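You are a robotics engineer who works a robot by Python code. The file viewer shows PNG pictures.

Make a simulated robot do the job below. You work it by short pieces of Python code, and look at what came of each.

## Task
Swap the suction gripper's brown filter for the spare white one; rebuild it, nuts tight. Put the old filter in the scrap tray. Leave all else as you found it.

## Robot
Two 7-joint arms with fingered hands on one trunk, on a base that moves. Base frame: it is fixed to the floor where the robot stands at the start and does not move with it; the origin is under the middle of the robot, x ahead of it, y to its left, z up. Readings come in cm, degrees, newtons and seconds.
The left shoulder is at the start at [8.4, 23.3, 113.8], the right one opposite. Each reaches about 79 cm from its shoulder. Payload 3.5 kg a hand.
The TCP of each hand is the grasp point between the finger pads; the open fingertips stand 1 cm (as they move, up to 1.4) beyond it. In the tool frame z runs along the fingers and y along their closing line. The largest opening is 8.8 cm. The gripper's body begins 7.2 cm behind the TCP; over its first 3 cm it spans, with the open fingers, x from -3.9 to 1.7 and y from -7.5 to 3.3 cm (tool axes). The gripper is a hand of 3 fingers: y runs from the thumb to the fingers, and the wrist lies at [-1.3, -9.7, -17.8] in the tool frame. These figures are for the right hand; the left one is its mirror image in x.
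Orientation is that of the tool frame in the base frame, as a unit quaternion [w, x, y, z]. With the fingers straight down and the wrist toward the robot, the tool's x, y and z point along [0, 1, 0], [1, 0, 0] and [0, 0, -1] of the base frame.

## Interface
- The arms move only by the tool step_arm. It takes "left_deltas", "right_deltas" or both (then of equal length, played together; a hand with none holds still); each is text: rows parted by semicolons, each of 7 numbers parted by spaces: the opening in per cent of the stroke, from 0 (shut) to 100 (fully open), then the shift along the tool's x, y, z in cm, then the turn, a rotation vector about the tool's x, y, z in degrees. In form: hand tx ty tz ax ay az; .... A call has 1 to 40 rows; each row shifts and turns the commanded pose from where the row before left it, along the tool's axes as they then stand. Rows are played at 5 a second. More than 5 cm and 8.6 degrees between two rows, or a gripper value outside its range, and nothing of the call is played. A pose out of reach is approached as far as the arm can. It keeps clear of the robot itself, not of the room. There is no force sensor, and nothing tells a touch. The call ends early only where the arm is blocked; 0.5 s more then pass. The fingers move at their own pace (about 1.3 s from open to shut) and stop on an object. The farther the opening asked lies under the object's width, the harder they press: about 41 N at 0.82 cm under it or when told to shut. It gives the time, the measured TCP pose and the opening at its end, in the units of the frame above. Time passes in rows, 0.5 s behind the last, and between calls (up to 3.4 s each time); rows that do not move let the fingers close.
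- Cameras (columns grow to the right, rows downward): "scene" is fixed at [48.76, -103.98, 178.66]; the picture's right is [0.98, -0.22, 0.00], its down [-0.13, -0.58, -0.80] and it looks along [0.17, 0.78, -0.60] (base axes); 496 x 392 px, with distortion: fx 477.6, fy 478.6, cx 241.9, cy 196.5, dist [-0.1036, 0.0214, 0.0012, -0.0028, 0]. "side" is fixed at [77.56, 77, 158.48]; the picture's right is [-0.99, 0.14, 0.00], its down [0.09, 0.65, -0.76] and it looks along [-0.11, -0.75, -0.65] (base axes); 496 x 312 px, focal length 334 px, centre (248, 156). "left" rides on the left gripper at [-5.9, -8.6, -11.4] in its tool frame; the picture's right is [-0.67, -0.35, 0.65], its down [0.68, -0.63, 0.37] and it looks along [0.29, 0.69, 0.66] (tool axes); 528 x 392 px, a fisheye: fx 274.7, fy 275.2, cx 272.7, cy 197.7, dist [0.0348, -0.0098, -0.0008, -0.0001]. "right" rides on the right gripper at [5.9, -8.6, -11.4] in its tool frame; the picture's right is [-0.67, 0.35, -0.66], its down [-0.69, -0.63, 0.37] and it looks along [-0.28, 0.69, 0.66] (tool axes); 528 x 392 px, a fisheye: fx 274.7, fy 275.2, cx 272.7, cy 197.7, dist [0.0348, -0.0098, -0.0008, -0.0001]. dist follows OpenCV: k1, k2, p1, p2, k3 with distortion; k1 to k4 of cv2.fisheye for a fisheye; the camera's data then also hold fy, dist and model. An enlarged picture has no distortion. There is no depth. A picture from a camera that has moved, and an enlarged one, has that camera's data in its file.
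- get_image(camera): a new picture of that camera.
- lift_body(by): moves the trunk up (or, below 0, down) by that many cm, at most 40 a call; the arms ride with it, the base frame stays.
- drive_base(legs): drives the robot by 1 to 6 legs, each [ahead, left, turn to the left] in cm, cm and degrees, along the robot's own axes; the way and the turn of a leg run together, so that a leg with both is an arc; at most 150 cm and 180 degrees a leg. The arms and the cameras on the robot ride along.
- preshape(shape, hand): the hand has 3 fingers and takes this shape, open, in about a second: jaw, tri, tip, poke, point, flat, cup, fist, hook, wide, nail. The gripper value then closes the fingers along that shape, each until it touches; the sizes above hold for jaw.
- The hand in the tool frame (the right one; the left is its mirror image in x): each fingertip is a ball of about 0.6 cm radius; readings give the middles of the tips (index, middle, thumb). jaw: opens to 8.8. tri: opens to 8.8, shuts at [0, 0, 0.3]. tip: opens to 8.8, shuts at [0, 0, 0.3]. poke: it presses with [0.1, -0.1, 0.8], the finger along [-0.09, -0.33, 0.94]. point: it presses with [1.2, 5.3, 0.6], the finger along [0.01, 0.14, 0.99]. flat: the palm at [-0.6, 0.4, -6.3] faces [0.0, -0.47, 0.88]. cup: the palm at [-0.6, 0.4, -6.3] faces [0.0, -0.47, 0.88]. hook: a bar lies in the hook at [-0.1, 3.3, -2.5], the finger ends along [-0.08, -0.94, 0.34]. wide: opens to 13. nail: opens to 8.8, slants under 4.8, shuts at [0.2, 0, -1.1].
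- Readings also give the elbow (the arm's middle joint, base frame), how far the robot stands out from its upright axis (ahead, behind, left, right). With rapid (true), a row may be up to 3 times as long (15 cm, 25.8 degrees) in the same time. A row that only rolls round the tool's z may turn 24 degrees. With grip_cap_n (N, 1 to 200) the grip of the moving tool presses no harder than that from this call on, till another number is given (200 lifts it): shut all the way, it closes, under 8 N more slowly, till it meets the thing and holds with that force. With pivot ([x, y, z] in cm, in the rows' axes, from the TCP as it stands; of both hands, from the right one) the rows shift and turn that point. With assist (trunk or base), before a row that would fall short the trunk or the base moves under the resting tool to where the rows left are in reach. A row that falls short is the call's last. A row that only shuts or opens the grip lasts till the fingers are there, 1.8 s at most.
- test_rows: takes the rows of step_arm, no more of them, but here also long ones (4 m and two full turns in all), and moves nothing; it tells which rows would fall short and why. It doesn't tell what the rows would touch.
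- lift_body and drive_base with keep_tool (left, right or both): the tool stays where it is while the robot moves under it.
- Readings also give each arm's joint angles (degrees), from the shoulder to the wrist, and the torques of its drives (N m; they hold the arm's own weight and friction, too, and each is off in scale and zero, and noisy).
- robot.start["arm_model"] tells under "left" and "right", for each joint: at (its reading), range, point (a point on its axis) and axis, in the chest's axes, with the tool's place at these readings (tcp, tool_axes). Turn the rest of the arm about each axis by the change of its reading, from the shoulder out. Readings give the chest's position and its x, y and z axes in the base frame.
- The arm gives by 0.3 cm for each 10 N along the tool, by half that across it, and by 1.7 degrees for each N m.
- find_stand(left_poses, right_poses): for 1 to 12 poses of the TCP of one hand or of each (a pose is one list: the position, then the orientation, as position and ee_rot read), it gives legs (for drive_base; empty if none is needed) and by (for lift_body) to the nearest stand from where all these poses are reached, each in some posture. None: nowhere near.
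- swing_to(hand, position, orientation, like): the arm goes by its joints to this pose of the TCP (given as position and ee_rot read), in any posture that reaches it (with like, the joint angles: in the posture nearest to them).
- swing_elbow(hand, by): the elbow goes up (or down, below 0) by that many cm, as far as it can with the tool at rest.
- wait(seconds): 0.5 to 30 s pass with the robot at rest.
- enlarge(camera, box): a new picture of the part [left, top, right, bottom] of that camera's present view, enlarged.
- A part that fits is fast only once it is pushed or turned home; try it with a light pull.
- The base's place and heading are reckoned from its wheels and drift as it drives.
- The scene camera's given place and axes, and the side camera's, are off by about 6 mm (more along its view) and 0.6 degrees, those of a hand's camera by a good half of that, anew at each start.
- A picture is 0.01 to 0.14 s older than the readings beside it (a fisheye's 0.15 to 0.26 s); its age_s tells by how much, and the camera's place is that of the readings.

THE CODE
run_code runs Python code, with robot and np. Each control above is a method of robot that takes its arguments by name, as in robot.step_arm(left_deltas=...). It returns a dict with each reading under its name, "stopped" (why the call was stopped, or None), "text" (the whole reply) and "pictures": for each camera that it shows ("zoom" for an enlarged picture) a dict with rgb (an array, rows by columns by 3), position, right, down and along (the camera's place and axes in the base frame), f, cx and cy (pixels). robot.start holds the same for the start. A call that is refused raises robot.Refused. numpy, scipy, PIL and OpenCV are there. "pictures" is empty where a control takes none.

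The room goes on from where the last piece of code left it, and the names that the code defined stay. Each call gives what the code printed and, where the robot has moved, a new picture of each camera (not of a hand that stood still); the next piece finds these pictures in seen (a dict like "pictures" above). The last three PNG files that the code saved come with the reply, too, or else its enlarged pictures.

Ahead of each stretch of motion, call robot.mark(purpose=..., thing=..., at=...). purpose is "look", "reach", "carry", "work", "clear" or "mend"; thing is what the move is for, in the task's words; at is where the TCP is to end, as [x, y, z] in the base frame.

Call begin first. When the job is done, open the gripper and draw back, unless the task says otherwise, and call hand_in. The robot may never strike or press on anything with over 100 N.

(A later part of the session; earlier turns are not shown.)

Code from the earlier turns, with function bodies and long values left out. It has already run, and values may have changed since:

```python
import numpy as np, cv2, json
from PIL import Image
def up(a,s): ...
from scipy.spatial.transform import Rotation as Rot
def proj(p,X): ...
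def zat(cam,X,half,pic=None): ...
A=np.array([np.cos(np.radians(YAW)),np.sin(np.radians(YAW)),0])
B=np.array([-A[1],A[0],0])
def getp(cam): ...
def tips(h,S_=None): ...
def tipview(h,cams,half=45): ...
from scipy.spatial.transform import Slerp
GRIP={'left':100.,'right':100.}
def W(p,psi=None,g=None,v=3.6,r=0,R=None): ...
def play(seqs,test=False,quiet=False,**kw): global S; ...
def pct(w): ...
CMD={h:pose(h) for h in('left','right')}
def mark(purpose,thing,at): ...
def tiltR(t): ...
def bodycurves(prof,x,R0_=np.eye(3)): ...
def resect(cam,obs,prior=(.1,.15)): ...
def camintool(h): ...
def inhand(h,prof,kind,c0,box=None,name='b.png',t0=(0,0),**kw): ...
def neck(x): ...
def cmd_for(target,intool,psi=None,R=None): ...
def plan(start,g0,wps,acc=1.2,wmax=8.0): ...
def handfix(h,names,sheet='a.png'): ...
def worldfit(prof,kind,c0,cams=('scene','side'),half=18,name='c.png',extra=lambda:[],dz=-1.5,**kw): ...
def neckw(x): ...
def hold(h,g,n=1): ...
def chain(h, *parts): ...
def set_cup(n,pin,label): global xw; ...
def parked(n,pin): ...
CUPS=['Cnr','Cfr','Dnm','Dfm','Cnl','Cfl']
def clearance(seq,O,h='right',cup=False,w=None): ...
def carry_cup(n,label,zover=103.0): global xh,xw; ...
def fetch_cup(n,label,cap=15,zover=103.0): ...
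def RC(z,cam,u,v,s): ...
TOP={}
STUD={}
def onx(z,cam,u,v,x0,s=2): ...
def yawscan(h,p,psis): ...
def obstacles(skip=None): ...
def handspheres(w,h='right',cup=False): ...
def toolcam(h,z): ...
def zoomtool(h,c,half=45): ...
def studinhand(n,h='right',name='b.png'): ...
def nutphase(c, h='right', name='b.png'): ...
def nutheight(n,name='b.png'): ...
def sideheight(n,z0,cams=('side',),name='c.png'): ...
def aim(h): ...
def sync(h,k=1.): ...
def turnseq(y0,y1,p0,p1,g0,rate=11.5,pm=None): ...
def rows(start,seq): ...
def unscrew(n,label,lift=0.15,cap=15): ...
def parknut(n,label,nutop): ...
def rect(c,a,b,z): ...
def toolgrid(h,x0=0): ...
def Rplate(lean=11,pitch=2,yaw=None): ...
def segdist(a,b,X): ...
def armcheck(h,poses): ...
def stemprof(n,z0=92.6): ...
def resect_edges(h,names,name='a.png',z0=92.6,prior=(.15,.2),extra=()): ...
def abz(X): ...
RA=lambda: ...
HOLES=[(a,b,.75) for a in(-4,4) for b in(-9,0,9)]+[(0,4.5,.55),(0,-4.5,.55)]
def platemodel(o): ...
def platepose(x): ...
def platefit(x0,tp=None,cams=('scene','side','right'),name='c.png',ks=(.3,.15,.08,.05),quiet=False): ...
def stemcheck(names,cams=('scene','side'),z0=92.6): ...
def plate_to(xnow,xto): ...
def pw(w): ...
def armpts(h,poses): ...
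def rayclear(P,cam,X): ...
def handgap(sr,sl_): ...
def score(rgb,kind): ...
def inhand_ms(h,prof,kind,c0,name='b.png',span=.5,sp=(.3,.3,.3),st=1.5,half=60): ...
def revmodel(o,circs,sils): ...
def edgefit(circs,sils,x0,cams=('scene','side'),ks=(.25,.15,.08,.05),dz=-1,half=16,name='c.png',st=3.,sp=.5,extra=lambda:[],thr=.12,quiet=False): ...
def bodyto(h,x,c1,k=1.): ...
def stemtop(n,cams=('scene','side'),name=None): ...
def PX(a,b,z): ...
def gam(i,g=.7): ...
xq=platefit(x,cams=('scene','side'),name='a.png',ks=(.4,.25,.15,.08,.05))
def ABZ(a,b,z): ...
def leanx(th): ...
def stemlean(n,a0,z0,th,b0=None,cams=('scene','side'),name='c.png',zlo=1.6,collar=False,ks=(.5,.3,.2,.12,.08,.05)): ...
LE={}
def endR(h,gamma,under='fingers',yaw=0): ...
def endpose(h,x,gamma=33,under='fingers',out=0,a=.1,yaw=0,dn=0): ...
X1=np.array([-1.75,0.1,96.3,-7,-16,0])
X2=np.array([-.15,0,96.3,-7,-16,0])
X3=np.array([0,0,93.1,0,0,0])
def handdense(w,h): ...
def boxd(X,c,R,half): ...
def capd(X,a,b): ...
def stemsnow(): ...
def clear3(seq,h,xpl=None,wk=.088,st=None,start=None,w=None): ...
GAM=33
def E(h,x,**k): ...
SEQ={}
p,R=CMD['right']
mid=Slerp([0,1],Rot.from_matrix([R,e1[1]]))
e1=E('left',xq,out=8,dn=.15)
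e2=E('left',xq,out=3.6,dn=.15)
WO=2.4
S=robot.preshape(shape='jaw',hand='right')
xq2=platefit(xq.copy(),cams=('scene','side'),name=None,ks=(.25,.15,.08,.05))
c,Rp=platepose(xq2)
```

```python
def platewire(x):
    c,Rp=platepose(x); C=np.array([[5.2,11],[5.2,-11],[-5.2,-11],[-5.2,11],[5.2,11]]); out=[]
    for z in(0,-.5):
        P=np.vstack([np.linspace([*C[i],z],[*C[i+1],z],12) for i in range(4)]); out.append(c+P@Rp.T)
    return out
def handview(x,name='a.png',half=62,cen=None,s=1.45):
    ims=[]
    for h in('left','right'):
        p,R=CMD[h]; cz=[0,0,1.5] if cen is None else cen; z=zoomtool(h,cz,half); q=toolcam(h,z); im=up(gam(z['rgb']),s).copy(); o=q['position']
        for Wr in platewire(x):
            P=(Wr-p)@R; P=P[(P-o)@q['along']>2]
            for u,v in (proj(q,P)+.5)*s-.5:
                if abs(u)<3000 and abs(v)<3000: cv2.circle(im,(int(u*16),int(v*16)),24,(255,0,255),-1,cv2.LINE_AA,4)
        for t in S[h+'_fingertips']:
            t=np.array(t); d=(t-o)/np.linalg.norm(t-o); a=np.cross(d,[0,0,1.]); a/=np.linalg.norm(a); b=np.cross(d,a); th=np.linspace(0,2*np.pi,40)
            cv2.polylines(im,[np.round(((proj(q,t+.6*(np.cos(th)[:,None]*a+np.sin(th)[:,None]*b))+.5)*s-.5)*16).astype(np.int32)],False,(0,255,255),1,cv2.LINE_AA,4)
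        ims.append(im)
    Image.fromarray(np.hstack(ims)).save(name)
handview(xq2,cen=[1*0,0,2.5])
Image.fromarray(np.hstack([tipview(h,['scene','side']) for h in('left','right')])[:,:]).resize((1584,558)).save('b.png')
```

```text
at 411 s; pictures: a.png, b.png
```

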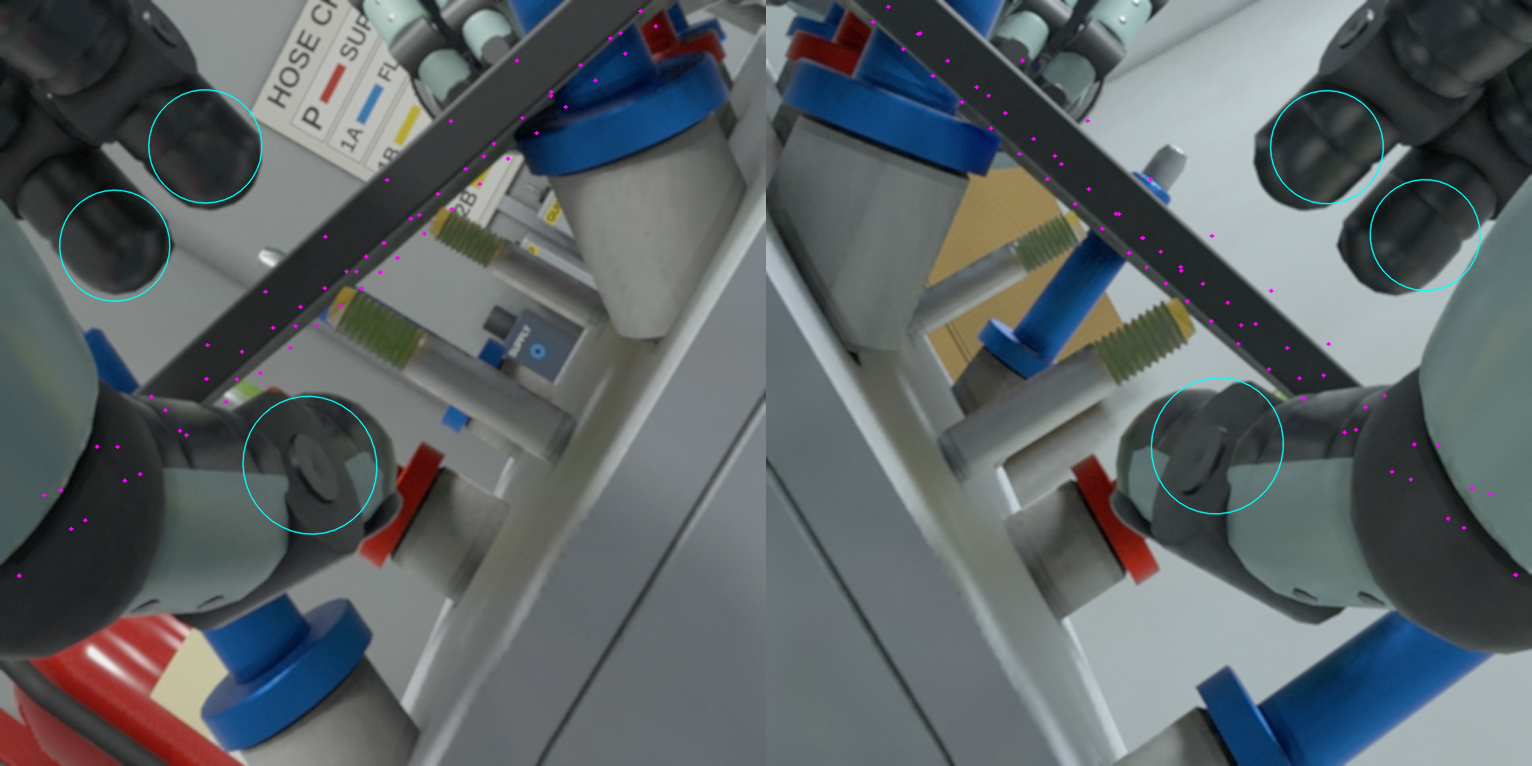

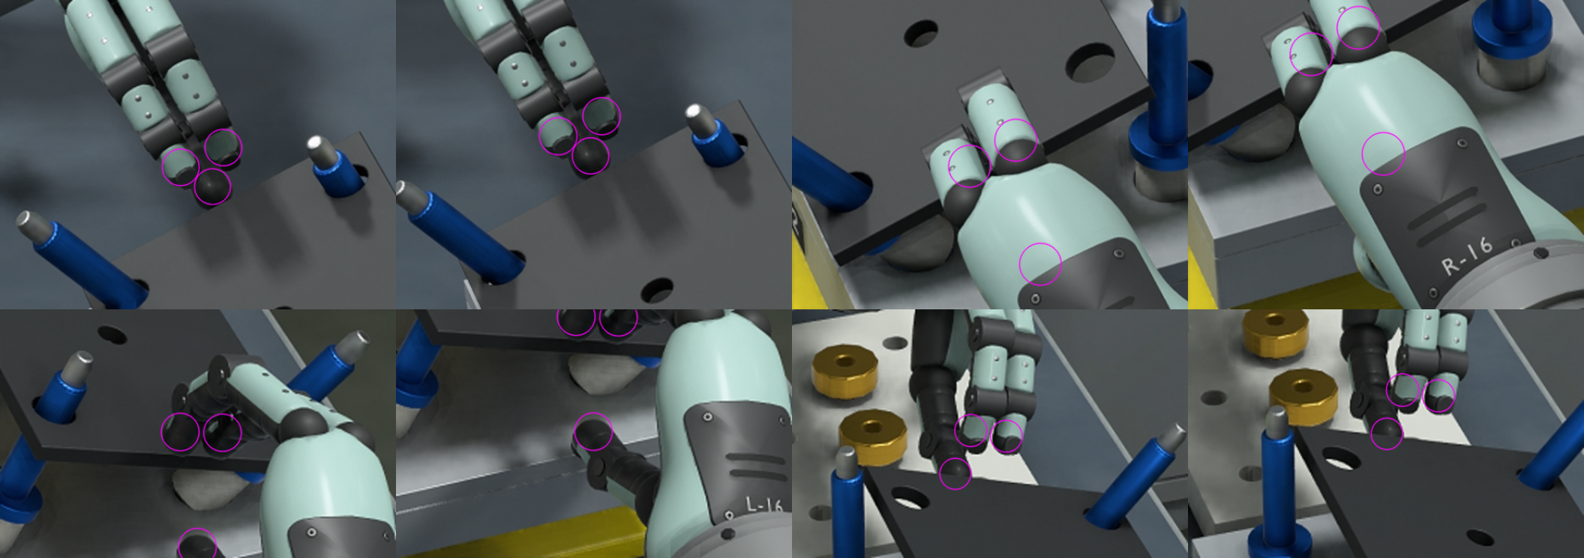

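```python
mark('mend','black plate: pinch both its ends',E('right',xq2)[0])
play({h:plan(CMD[h],GRIP[h],[W(E(h,xq2,dn=.15+(.05 if h=='left' else -.03))[0],v=.9)]) for h in('left','right')})
xq3=platefit(xq2.copy(),cams=('scene','side'),name=None,ks=(.25,.15,.08,.05))
c,Rp=platepose(xq3)
for h in SEQ: print(h,[(Rp.T@(t-c)).round(2) for t in tips(h)],'aim-cmd',(aim(h)-CMD[h][0]).round(2))
handview(xq3,cen=[0,0,.5],half=55)
```

```text
left t 412.6 p [58.33  5.36 94.55] yaw -107.3 err [-0.076 -0.057 -0.198] [ 0.24  0.13 -0.29] w 2.62 tips [[-0.53, 1.85, 0.28], [1.0, 1.78, 0.33], [0.04, -1.86, 0.17]] 
   q [30.1, 36.5, -15.7, 102.7, 146.4, -72.7, -69.2] tau [11.48, 3.42, 4.26, 3.86, 0.64, 0.38, -0.07] chest z 112.36 stopped None
right t 412.6 p [ 61.63 -13.58  94.31] yaw 125.5 err [ 0.171 -0.122 -0.335] [-0.04  0.37  0.43] w 2.32 tips [[0.56, 1.81, 0.31], [-0.95, 1.85, 0.26], [0.1, -1.72, 0.31]] 
   q [91.9, 71.1, -115.6, 101.6, -121.3, -72.9, -142.6] tau [10.73, 6.67, 4.03, 0.59, 0.42, -0.25, 0.15] chest z 112.36 stopped None
plate A,B,z [-2.088  0.283 94.555] turns [  0.05 -18.77  -0.18] inliers 556 978
right [array([-0.43, -8.47,  1.07]), array([ 1.08, -8.48,  1.12]), array([  0.03, -10.38,  -1.9 ])] aim-cmd [ 0.03 -0.03 -0.11]
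left [array([-0.58,  8.27,  1.39]), array([0.95, 8.26, 1.3 ]), array([-0.  , 10.39, -1.65])] aim-cmd [-0.01 -0.06 -0.17]
at 413 s; pictures: scene, right, left, side, a.png
```

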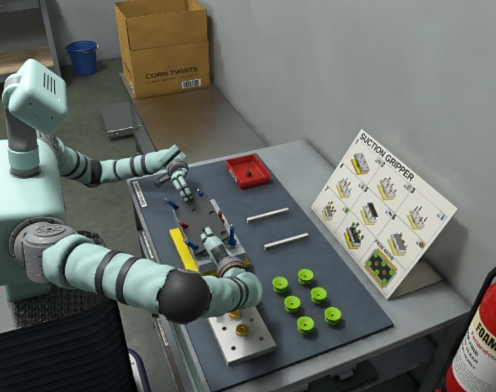

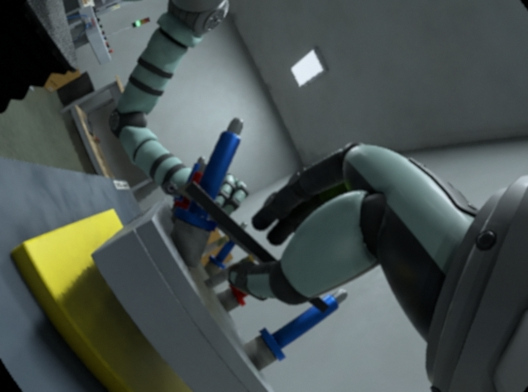

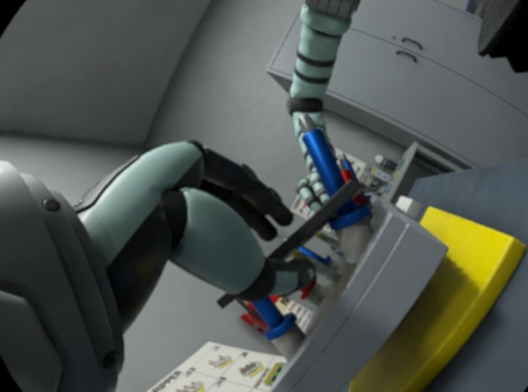

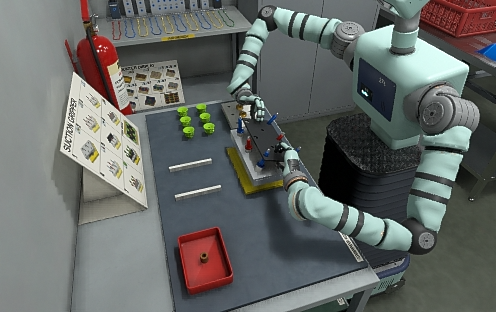

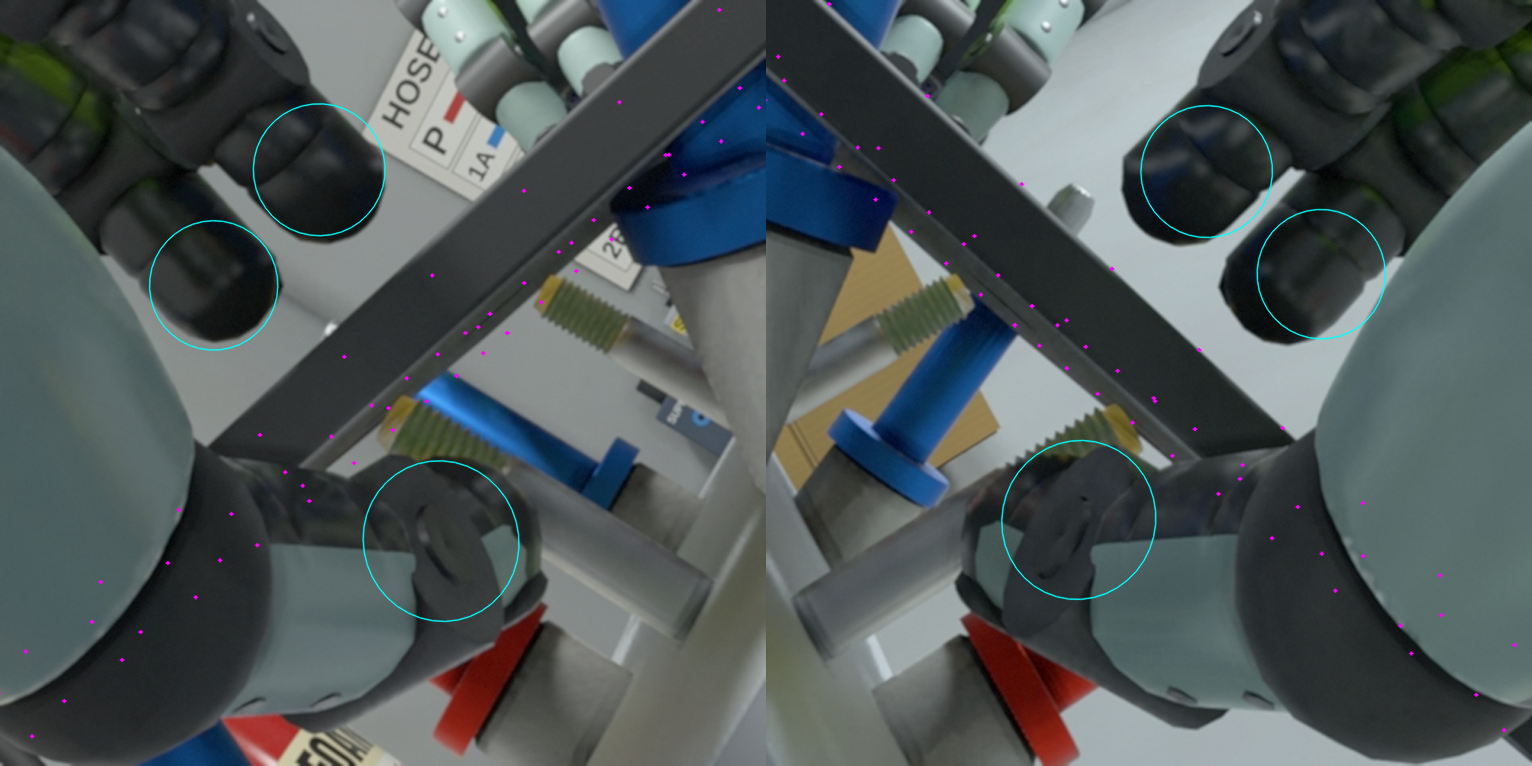

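```python
nrm=platepose(xq3)[1][:,2]
play({h:chain(h,[W(CMD[h][0]+.18*nrm,v=.4)],0.) for h in('left','right')},grip_cap_n=12)
xq4=platefit(xq3.copy(),cams=('scene','side'),name='c.png',ks=(.5,.3,.15,.08,.05))
c,Rp=platepose(xq4)
for h in SEQ: print(h,[(Rp.T@(t-c)).round(2) for t in tips(h)],'aim-cmd',(aim(h)-CMD[h][0]).round(2))
handview(xq4,cen=[0,0,.5],half=70)
def refit(n,name=None,**k):
    x=LE[n]; a,b,z=abz(x[:3])[0]; ax=tiltR(x[3:])[:,2]; LE[n]=stemlean(n,a,z,np.degrees(np.arctan2(-ax@A,ax[2])),b,name=name,**k)
for n in('Cnl','Dnm','Cnr'): refit(n)
refit('Cfl',zlo=4.2,collar=True)
```

```text
left t 414.4 p [58.23  5.42 94.71] yaw -107.4 err [-0.119  0.012 -0.208] [-0.02  0.11 -0.33] w 0.89 tips [[-0.53, 0.46, 0.18], [1.11, 0.68, 0.41], [-0.01, -1.29, 0.21]] 
   q [30.2, 36.5, -15.6, 102.7, 146.6, -72.8, -69.2] tau [10.3, 3.24, 3.96, 2.55, 0.11, 0.2, -0.03] chest z 112.27 stopped None
right t 414.4 p [ 61.35 -13.55  94.81] yaw 126.0 err [-0.052 -0.082 -0.005] [0.21 0.47 0.8 ] w 0.33 tips [[0.59, 0.35, 0.37], [-0.92, 0.59, 0.28], [0.0, -1.37, 0.33]] 
   q [91.9, 71.2, -115.4, 101.7, -121.2, -73.1, -142.3] tau [9.14, 5.25, 3.22, -1.03, 0.1, 0.34, 0.13] chest z 112.27 stopped None
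plate A,B,z [-2.076  0.311 94.563] turns [  0.03 -18.44  -0.2 ] inliers 571 989
right [array([-0.57, -9.17,  0.36]), array([ 0.94, -9.1 ,  0.61]), array([  0.03, -10.12,  -1.07])] aim-cmd [-0.04  0.01 -0.07]
left [array([-0.63,  9.16,  0.46]), array([1.01, 8.84, 0.53]), array([-0.1 , 10.09, -1.02])] aim-cmd [-0.08 -0.12 -0.17]
Cnl collar [-4.65  9.71 91.38] lean to me 34.5, to B -4.0 top [-8.16  9.27 96.5 ] foot [-3.46  9.85 89.66]
Dnm collar [-4.98  0.28 91.96] lean to me 37.4, to B 2.5 top [-7.67  0.48 95.47] foot [-3.7   0.19 90.29]
Cnr collar [-4.97 -8.77 91.95] lean to me 38.5, to B 1.8 top [-8.83 -8.57 96.81] foot [-3.67 -8.84 90.31]
Cfl collar [ 3.19  8.92 92.06] lean to me 23.1, to B 3.2 top [ 0.74  9.27 97.78] foot [ 4.01  8.8  90.13]
at 414 s; pictures: scene, right, left, side, c.png, a.png
```

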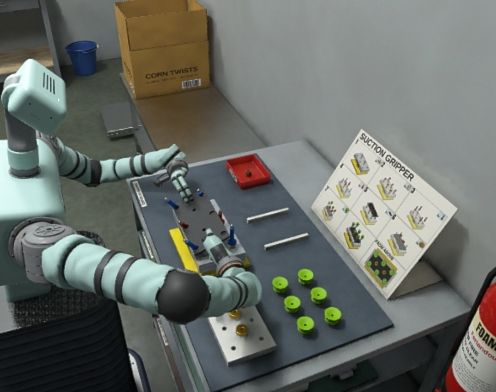

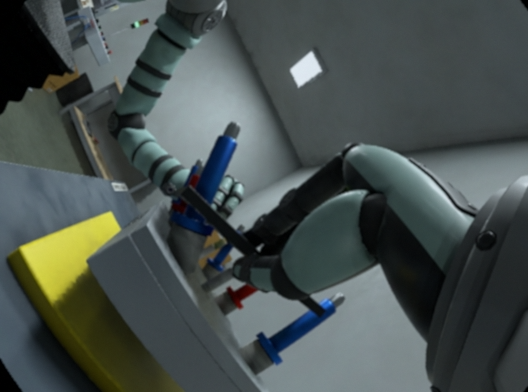

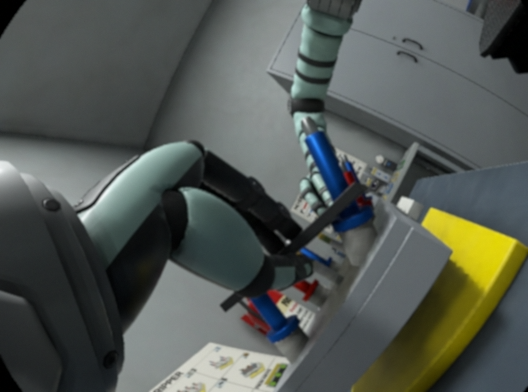

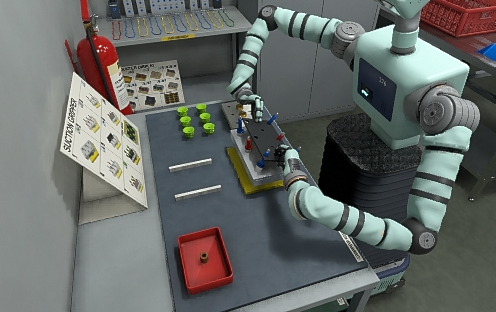

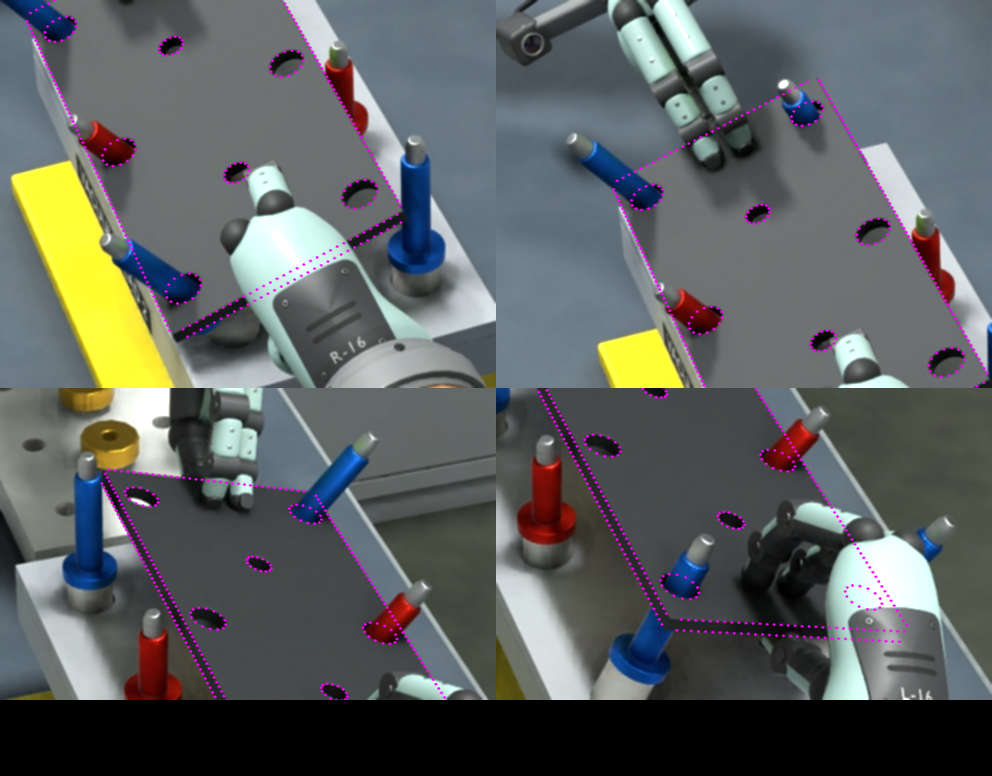

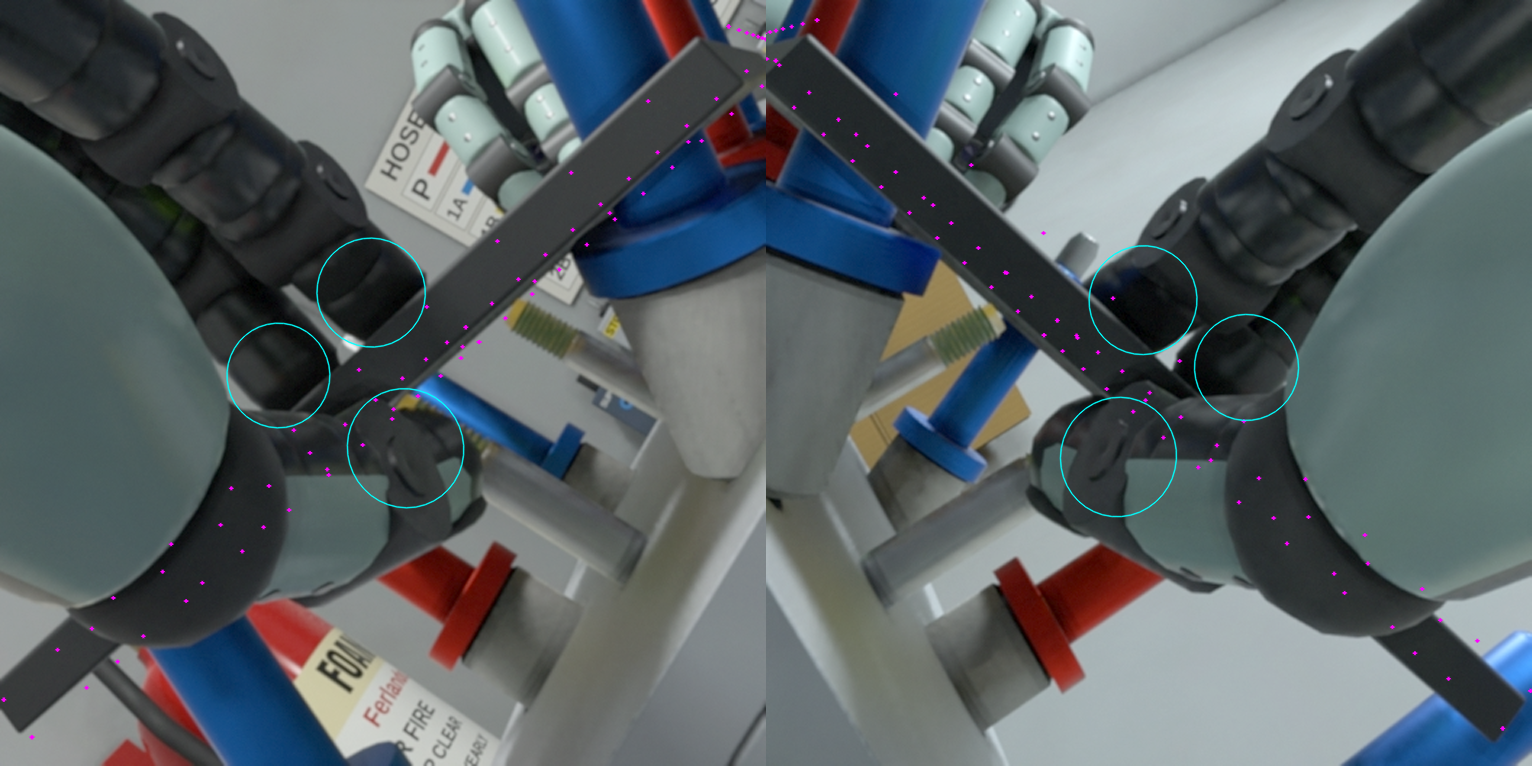

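```python
LE['Cnl']=np.r_[ABZ(-4.95,9.18,91.95),Rot.from_rotvec(np.radians(-38.1)*B+np.radians(-7.4)*A).as_rotvec()[:2]]
NOM={'Cnl':(-4,9),'Dnm':(-4,0),'Cnr':(-4,-9),'Cfl':(4,9),'Dfm':(4,0),'Cfr':(4,-9)}
def solidd(X,x):
    c,Rp=platepose(x); P=(X-c)@Rp; d2=np.maximum(np.abs(P[:,0])-5.2,np.abs(P[:,1])-11)
    for a,b,r in HOLES: d2=np.maximum(d2,r-np.hypot(P[:,0]-a,P[:,1]-b))
    dz=np.abs(P[:,2]+.25)-.25; return np.where((d2>0)&(dz>0),np.hypot(d2,dz),np.maximum(d2,dz))
def surf(c,prof):
    th=np.linspace(0,2*np.pi,24,endpoint=False); return np.vstack([c+np.c_[r*np.cos(th),r*np.sin(th),np.full(24,z)] for r,z in prof])
def stemsurf(n,xy=None):
    L_=TOP[n][2]-91.99; return surf(np.r_[TOP[n][:2] if xy is None else xy,91.99],[(.6,z) for z in np.arange(.7,L_-.9,.1)]+[(.41,z) for z in np.arange(L_-.9,L_-.3,.1)]+[(.34,L_-.15),(.27,L_),(0,L_)])
def kin(x,show=True):
    c,Rp=platepose(x); out={}
    for n in('Cnl','Dnm','Cnr','Cfl'):
        a,b=NOM[n]; H=c+Rp@[a,b,-.25]; th=.3
        for _ in range(5):
            F=ABZ(a+max(0,th-.35)*1.0,b,89.88+.9*np.sin(abs(th))); d=H-F; l=np.linalg.norm(d); th=np.arctan2(-d@A,d[2])
        out[n]=(round(np.degrees(th)),round(np.degrees(np.arcsin(d@B/l))),round(l,1),round(np.degrees(np.arccos(d@Rp[:,2]/l))))
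    cl={n:round(float(solidd(stemsurf(n),x).min()),2) for n in('Cfr','Dfm')}
    cl['stud']=round(float(min(solidd(surf(STUD[k],[(.33,z) for z in np.arange(-2.5,-.1,.1)]+[(.25,0)]),x).min() for k in 'LR')),2)
    if show: print(np.round(x,2),out,cl)
    return out,cl
print('lean, lean to B, hole distance from foot (blue body to 7.4, tip 8.3; red 5.6, 6.5), angle to the hole')
for x in [xq4,[-2.0,.2,95.3,-3,-18,0],[-1.85,.1,96.3,-7,-17,0],[-1.85,.1,96.4,-7,-16,0],[-1.7,.1,96.5,-7.5,-16,0],[-1,.1,96.5,-7.5,-16,0],[-.1,.1,96.5,-7.5,-16,0],[-.1,.1,96.5,-7.5,-13,0],[-.05,0.05,96.4,-6,-11,0],[0,0,96.2,-3,-8,0],[0,0,96,0,-5,0],[0,0,95.5,0,0,0],[0,0,94.5,0,0,0]]: kin(np.array(x,float))
```

```text
lean, lean to B, hole distance from foot (blue body to 7.4, tip 8.3; red 5.6, 6.5), angle to the hole
[ -2.08   0.31  94.56   0.03 -18.44  -0.2 ] {'Cnl': (38, 6, np.float64(3.4), 20), 'Dnm': (39, 6, np.float64(3.4), 21), 'Cnr': (40, 5, np.float64(3.4), 22), 'Cfl': (22, 3, np.float64(5.8), 5)} {'Cfr': 0.4, 'Dfm': 0.45, 'stud': 0.07}
[ -2.    0.2  95.3  -3.  -18.    0. ] {'Cnl': (32, 2, np.float64(3.5), 14), 'Dnm': (28, 2, np.float64(4.0), 10), 'Cnr': (25, 2, np.float64(4.5), 7), 'Cfl': (20, 2, np.float64(6.0), 2)} {'Cfr': 0.36, 'Dfm': 0.58, 'stud': 0.51}
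[ -1.85   0.1   96.3   -7.   -17.     0.  ] {'Cnl': (22, -1, np.float64(3.9), 10), 'Dnm': (19, 0, np.float64(5.0), 7), 'Cnr': (17, 1, np.float64(6.1), 6), 'Cfl': (17, 1, np.float64(6.3), 6)} {'Cfr': 0.66, 'Dfm': 1.03, 'stud': 1.07}
[ -1.85   0.1   96.4   -7.   -16.     0.  ] {'Cnl': (22, -1, np.float64(4.1), 10), 'Dnm': (18, 0, np.float64(5.2), 7), 'Cnr': (16, 1, np.float64(6.3), 6), 'Cfl': (16, 1, np.float64(6.3), 6)} {'Cfr': 0.64, 'Dfm': 1.03, 'stud': 1.15}
[ -1.7   0.1  96.5  -7.5 -16.    0. ] {'Cnl': (19, -1, np.float64(4.1), 9), 'Dnm': (16, 0, np.float64(5.2), 7), 'Cnr': (15, 1, np.float64(6.4), 7), 'Cfl': (15, 1, np.float64(6.3), 7)} {'Cfr': 0.62, 'Dfm': 1.07, 'stud': 1.16}
[ -1.    0.1  96.5  -7.5 -16.    0. ] {'Cnl': (9, -1, np.float64(4.0), 11), 'Dnm': (9, 0, np.float64(5.2), 11), 'Cnr': (8, 1, np.float64(6.4), 10), 'Cfl': (8, 1, np.float64(6.3), 10)} {'Cfr': 0.34, 'Dfm': 0.89, 'stud': 0.98}
[ -0.1   0.1  96.5  -7.5 -16.    0. ] {'Cnl': (-4, -1, np.float64(4.1), 22), 'Dnm': (-1, 0, np.float64(5.3), 19), 'Cnr': (0, 1, np.float64(6.4), 17), 'Cfl': (0, 1, np.float64(6.3), 17)} {'Cfr': 0.35, 'Dfm': 0.75, 'stud': 0.72}
[ -0.1   0.1  96.5  -7.5 -13.    0. ] {'Cnl': (-3, -1, np.float64(4.3), 18), 'Dnm': (-1, 0, np.float64(5.5), 15), 'Cnr': (1, 1, np.float64(6.6), 14), 'Cfl': (0, 0, np.float64(6.1), 15)} {'Cfr': 0.23, 'Dfm': 0.63, 'stud': 0.75}
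[ -0.05   0.05  96.4   -6.   -11.     0.  ] {'Cnl': (-2, -1, np.float64(4.6), 15), 'Dnm': (-1, 0, np.float64(5.5), 13), 'Cnr': (0, 0, np.float64(6.4), 12), 'Cfl': (0, 0, np.float64(6.1), 13)} {'Cfr': 0.19, 'Dfm': 0.48, 'stud': 0.78}
[ 0.   0.  96.2 -3.  -8.   0. ] {'Cnl': (-1, 0, np.float64(5.0), 10), 'Dnm': (-1, 0, np.float64(5.5), 9), 'Cnr': (0, 0, np.float64(6.0), 9), 'Cfl': (0, 0, np.float64(6.2), 9)} {'Cfr': 0.09, 'Dfm': 0.28, 'stud': 0.84}
[ 0.  0. 96.  0. -5.  0.] {'Cnl': (0, 0, np.float64(5.5), 5), 'Dnm': (0, 0, np.float64(5.5), 5), 'Cnr': (0, 0, np.float64(5.5), 5), 'Cfl': (0, 0, np.float64(6.2), 5)} {'Cfr': 0.08, 'Dfm': 0.3, 'stud': 0.91}
[ 0.   0.  95.5  0.   0.   0. ] {'Cnl': (0, 0, np.float64(5.4), 0), 'Dnm': (0, 0, np.float64(5.4), 0), 'Cnr': (0, 0, np.float64(5.4), 0), 'Cfl': (0, 0, np.float64(5.4), 0)} {'Cfr': 0.1, 'Dfm': 0.13, 'stud': 0.51}
[ 0.   0.  94.5  0.   0.   0. ] {'Cnl': (0, 0, np.float64(4.4), 0), 'Dnm': (0, 0, np.float64(4.4), 0), 'Cnr': (0, 0, np.float64(4.4), 0), 'Cfl': (0, 0, np.float64(4.4), 0)} {'Cfr': 0.1, 'Dfm': 0.13, 'stud': 0.21}
at 414 s; pictures: none, as the robot has not moved
```

```python
def plate2(xnow,xs,n,g=0.):
    # both hands ride with the plate through the poses xs, in n rows
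    X=np.array([xnow]+list(xs),float); wt=np.array([1,1,1,.16,.09,.16]); d=np.r_[0,np.cumsum(np.linalg.norm(np.diff(X,axis=0)*wt,axis=1))]; t=np.linspace(0,1,n+1)[1:]; s=(t-np.sin(2*np.pi*t)/(2*np.pi)*.7)*d[-1]
    c0,R0_=platepose(np.array(xnow,float)); out={h:[] for h in('left','right')}
    for u in s:
        c1,R1=platepose(np.array([np.interp(u,d,X[:,k]) for k in range(6)])); Q=R1@R0_.T
        for h in out: p,R=CMD[h]; out[h].append((c1+Q@(p-c0),Q@R,g))
    return out
def platecheck(x,name='c.png',half=80):
    x=platefit(np.array(x,float),cams=('scene','side'),name=name,ks=(.5,.3,.15,.08,.05)); kin(x); c,Rp=platepose(x)
    for h in('left','right'): print(h,[(Rp.T@(t-c)).round(2) for t in tips(h)],'aim-cmd',(aim(h)-CMD[h][0]).round(2),S[h+'_joint torques'])
    ims=[up(gam(zoomtool(h,[1.2*(1 if h=='right' else -1),-1.2,2.5],half)['rgb']),1.45) for h in('left','right')]; Image.fromarray(np.hstack(ims)).save('a.png'); return x
t1=[-2.0,.2,95.35,-3,-18,0]
mark('mend','black plate: stand the leaning stems up with it',CMD['right'][0]+[1.5,0,3])
sq=plate2(xq4,[t1],6); play(sq,test=True); play(sq,quiet=True)
xq5=platecheck(t1)
```

```text
6 rows: every row is in reach
left fingertips at the last pose, as now bent (base frame): [[57.9, 4.7, 95.2], [59.4, 4.7, 95.8], [58.7, 5.8, 93.9]]
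right fingertips at the last pose, as now bent (base frame): [[60.7, -13.1, 95.9], [62.1, -12.8, 96.6], [61.9, -14.0, 94.8]]
plate A,B,z [-1.94   0.208 95.33 ] turns [ -2.91 -16.94   0.74] inliers 561 1018
[ -1.94   0.21  95.33  -2.91 -16.94   0.74] {'Cnl': (32, 2, np.float64(3.7), 15), 'Dnm': (26, 2, np.float64(4.1), 9), 'Cnr': (22, 2, np.float64(4.5), 5), 'Cfl': (21, 3, np.float64(6.0), 4)} {'Cfr': 0.16, 'Dfm': 0.48, 'stud': 0.51}
left [array([-0.55,  8.81,  0.42]), array([1.09, 8.75, 0.77]), array([ 0.05,  9.9 , -0.99])] aim-cmd [ 0.   -0.09 -0.14] [12.63, 2.77, 4.06, 3.75, 0.71, 0.42, -0.03]
right [array([-0.43, -9.1 ,  0.35]), array([ 0.86, -9.17,  0.54]), array([ -0.05, -10.07,  -1.11])] aim-cmd [-0.    0.02 -0.11] [10.16, 5.43, 4.34, 0.04, 0.56, -0.14, 0.13]
at 416 s; pictures: scene, right, left, side, c.png, a.png
```

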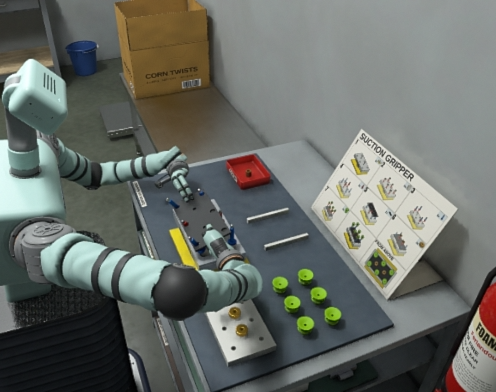

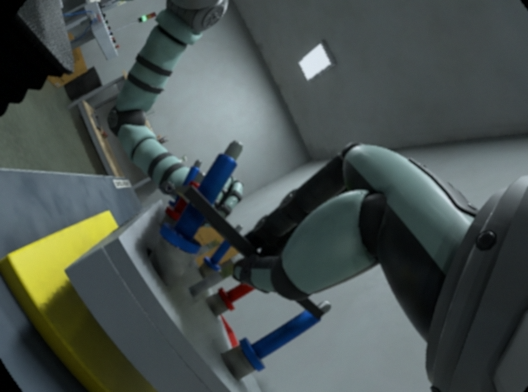

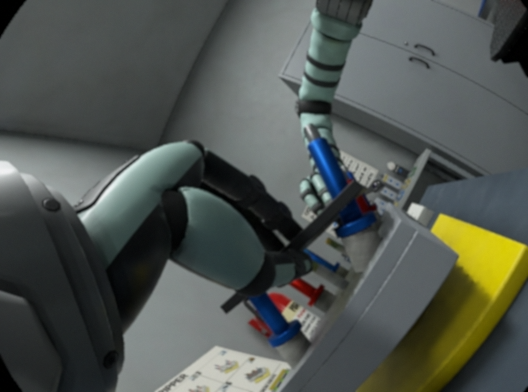

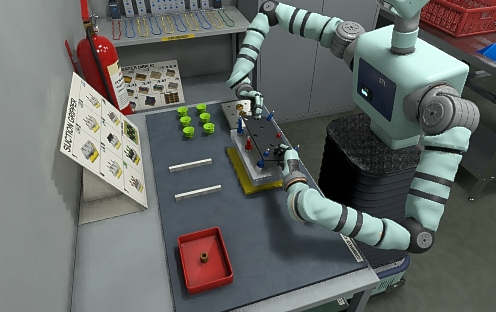

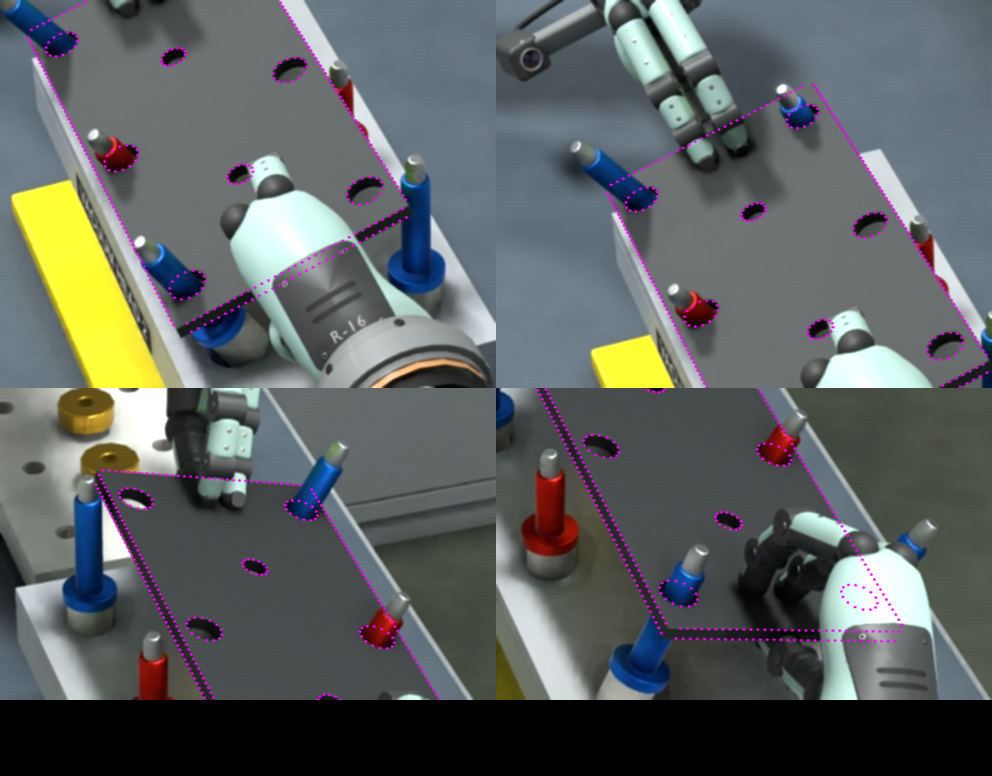

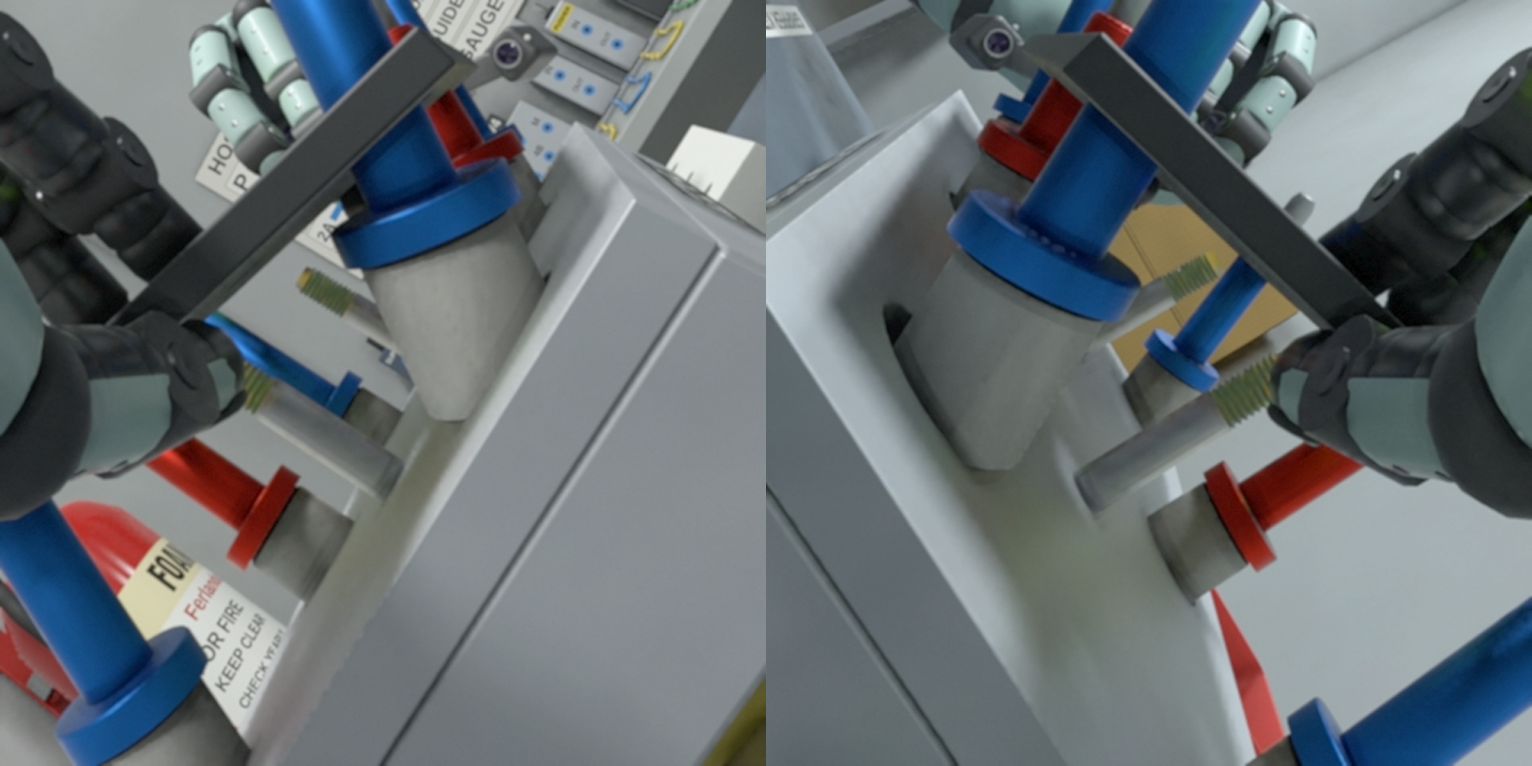

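```python
def fromhole(n,x,th,fa=.3):
    c,Rp=platepose(x); a,b=NOM[n]; H=c+Rp@[a,b,-.25]-.15*A; F=ABZ(a+fa,b,89.88+.9*np.sin(np.radians(th))); ax=(H-F)/np.linalg.norm(H-F); r=np.cross([0,0,1.],ax); r=r/np.linalg.norm(r)*np.arccos(ax[2]); return np.r_[F+2.1*ax,r[:2]]
def stemfit(n,x0,xpl,cams=('scene','side'),name=None,collar=(),ks=(.35,.2,.12,.08,.05),st=8.):
    L_=3.5 if n[0]=='D' else 5.3; T_=TOP[n][2]-91.99; ax=tiltR(x0[3:])[:,2]; c,Rp=platepose(xpl); lh=((c-x0[:3])@Rp[:,2])/(ax@Rp[:,2])
    circs=[(.25,T_,'all')]+([(.56,L_-.03,'far')] if lh<L_ else [])+list(collar); sils=([(.6,lh+.3,L_-.15)] if lh+.3<L_-.15 else [])+[(.4,L_+.2,L_+.5)]+([(.6,.7,max(lh-1.6,.8))] if collar else [])
    x=edgefit2(circs,sils,x0,x0[:3]+ax*(T_/2-.5),cams,ks,name,st=st,sp=.6)
    ax=tiltR(x[3:])[:,2]; print(n,'collar',abz(x[:3])[0],'lean to me %.1f, to B %.1f'%(np.degrees(np.arctan2(-ax@A,ax[2])),np.degrees(np.arcsin(ax@B))),'top',abz(x[:3]+ax*T_)[0],'foot',abz(x[:3]-2.1*ax)[0]); return x
LE['Cnr']=stemfit('Cnr',fromhole('Cnr',xq5,27,.45),xq5,name='b.png',collar=[(1.2,.02,'near')])
LE['Dnm']=stemfit('Dnm',fromhole('Dnm',xq5,28,.35),xq5)
LE['Cfl']=stemfit('Cfl',LE['Cfl'],xq5,collar=[(1.2,.02,'near')])
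def seatview(items,name='a.png',half=26):
    ims=[]
    for cam,n in items:
        X=ABZ(*NOM[n],90.9)
        if cam in('left','right'):
            p,R=CMD[cam]; z=zoomtool(cam,(X-p)@R,half if NOM[n][1]*(1 if cam=='left' else -1)<=0 or NOM[n][0]>0 else 44)
        else: z=zat(cam,X,9)
        i=gam(z['rgb'],.7); i=cv2.resize(i,(520,int(520*i.shape[0]/i.shape[1]))); ims.append(cv2.copyMakeBorder(i,0,520-i.shape[0],0,0,cv2.BORDER_CONSTANT))
    while len(ims)%3: ims.append(ims[0]*0)
    Image.fromarray(np.vstack([np.hstack(ims[i:i+3]) for i in range(0,len(ims),3)])).save(name)
seatview([('right','Cnr'),('scene','Cnr'),('right','Dnm'),('left','Cnl'),('side','Cfl'),('right','Cfl')])
```

```text
Cnr collar [-4.46 -8.89 92.17] lean to me 29.4, to B -0.5 top [-7.52 -8.94 97.59] foot [-3.43 -8.87 90.35]
Dnm collar [-4.65  0.01 92.05] lean to me 30.1, to B -0.2 top [-6.87  0.   95.88] foot [-3.6   0.02 90.24]
Cfl collar [ 3.25  8.89 92.05] lean to me 21.6, to B 2.8 top [ 0.96  9.19 97.84] foot [ 4.02  8.79 90.1 ]
at 416 s; pictures: b.png, a.png
```

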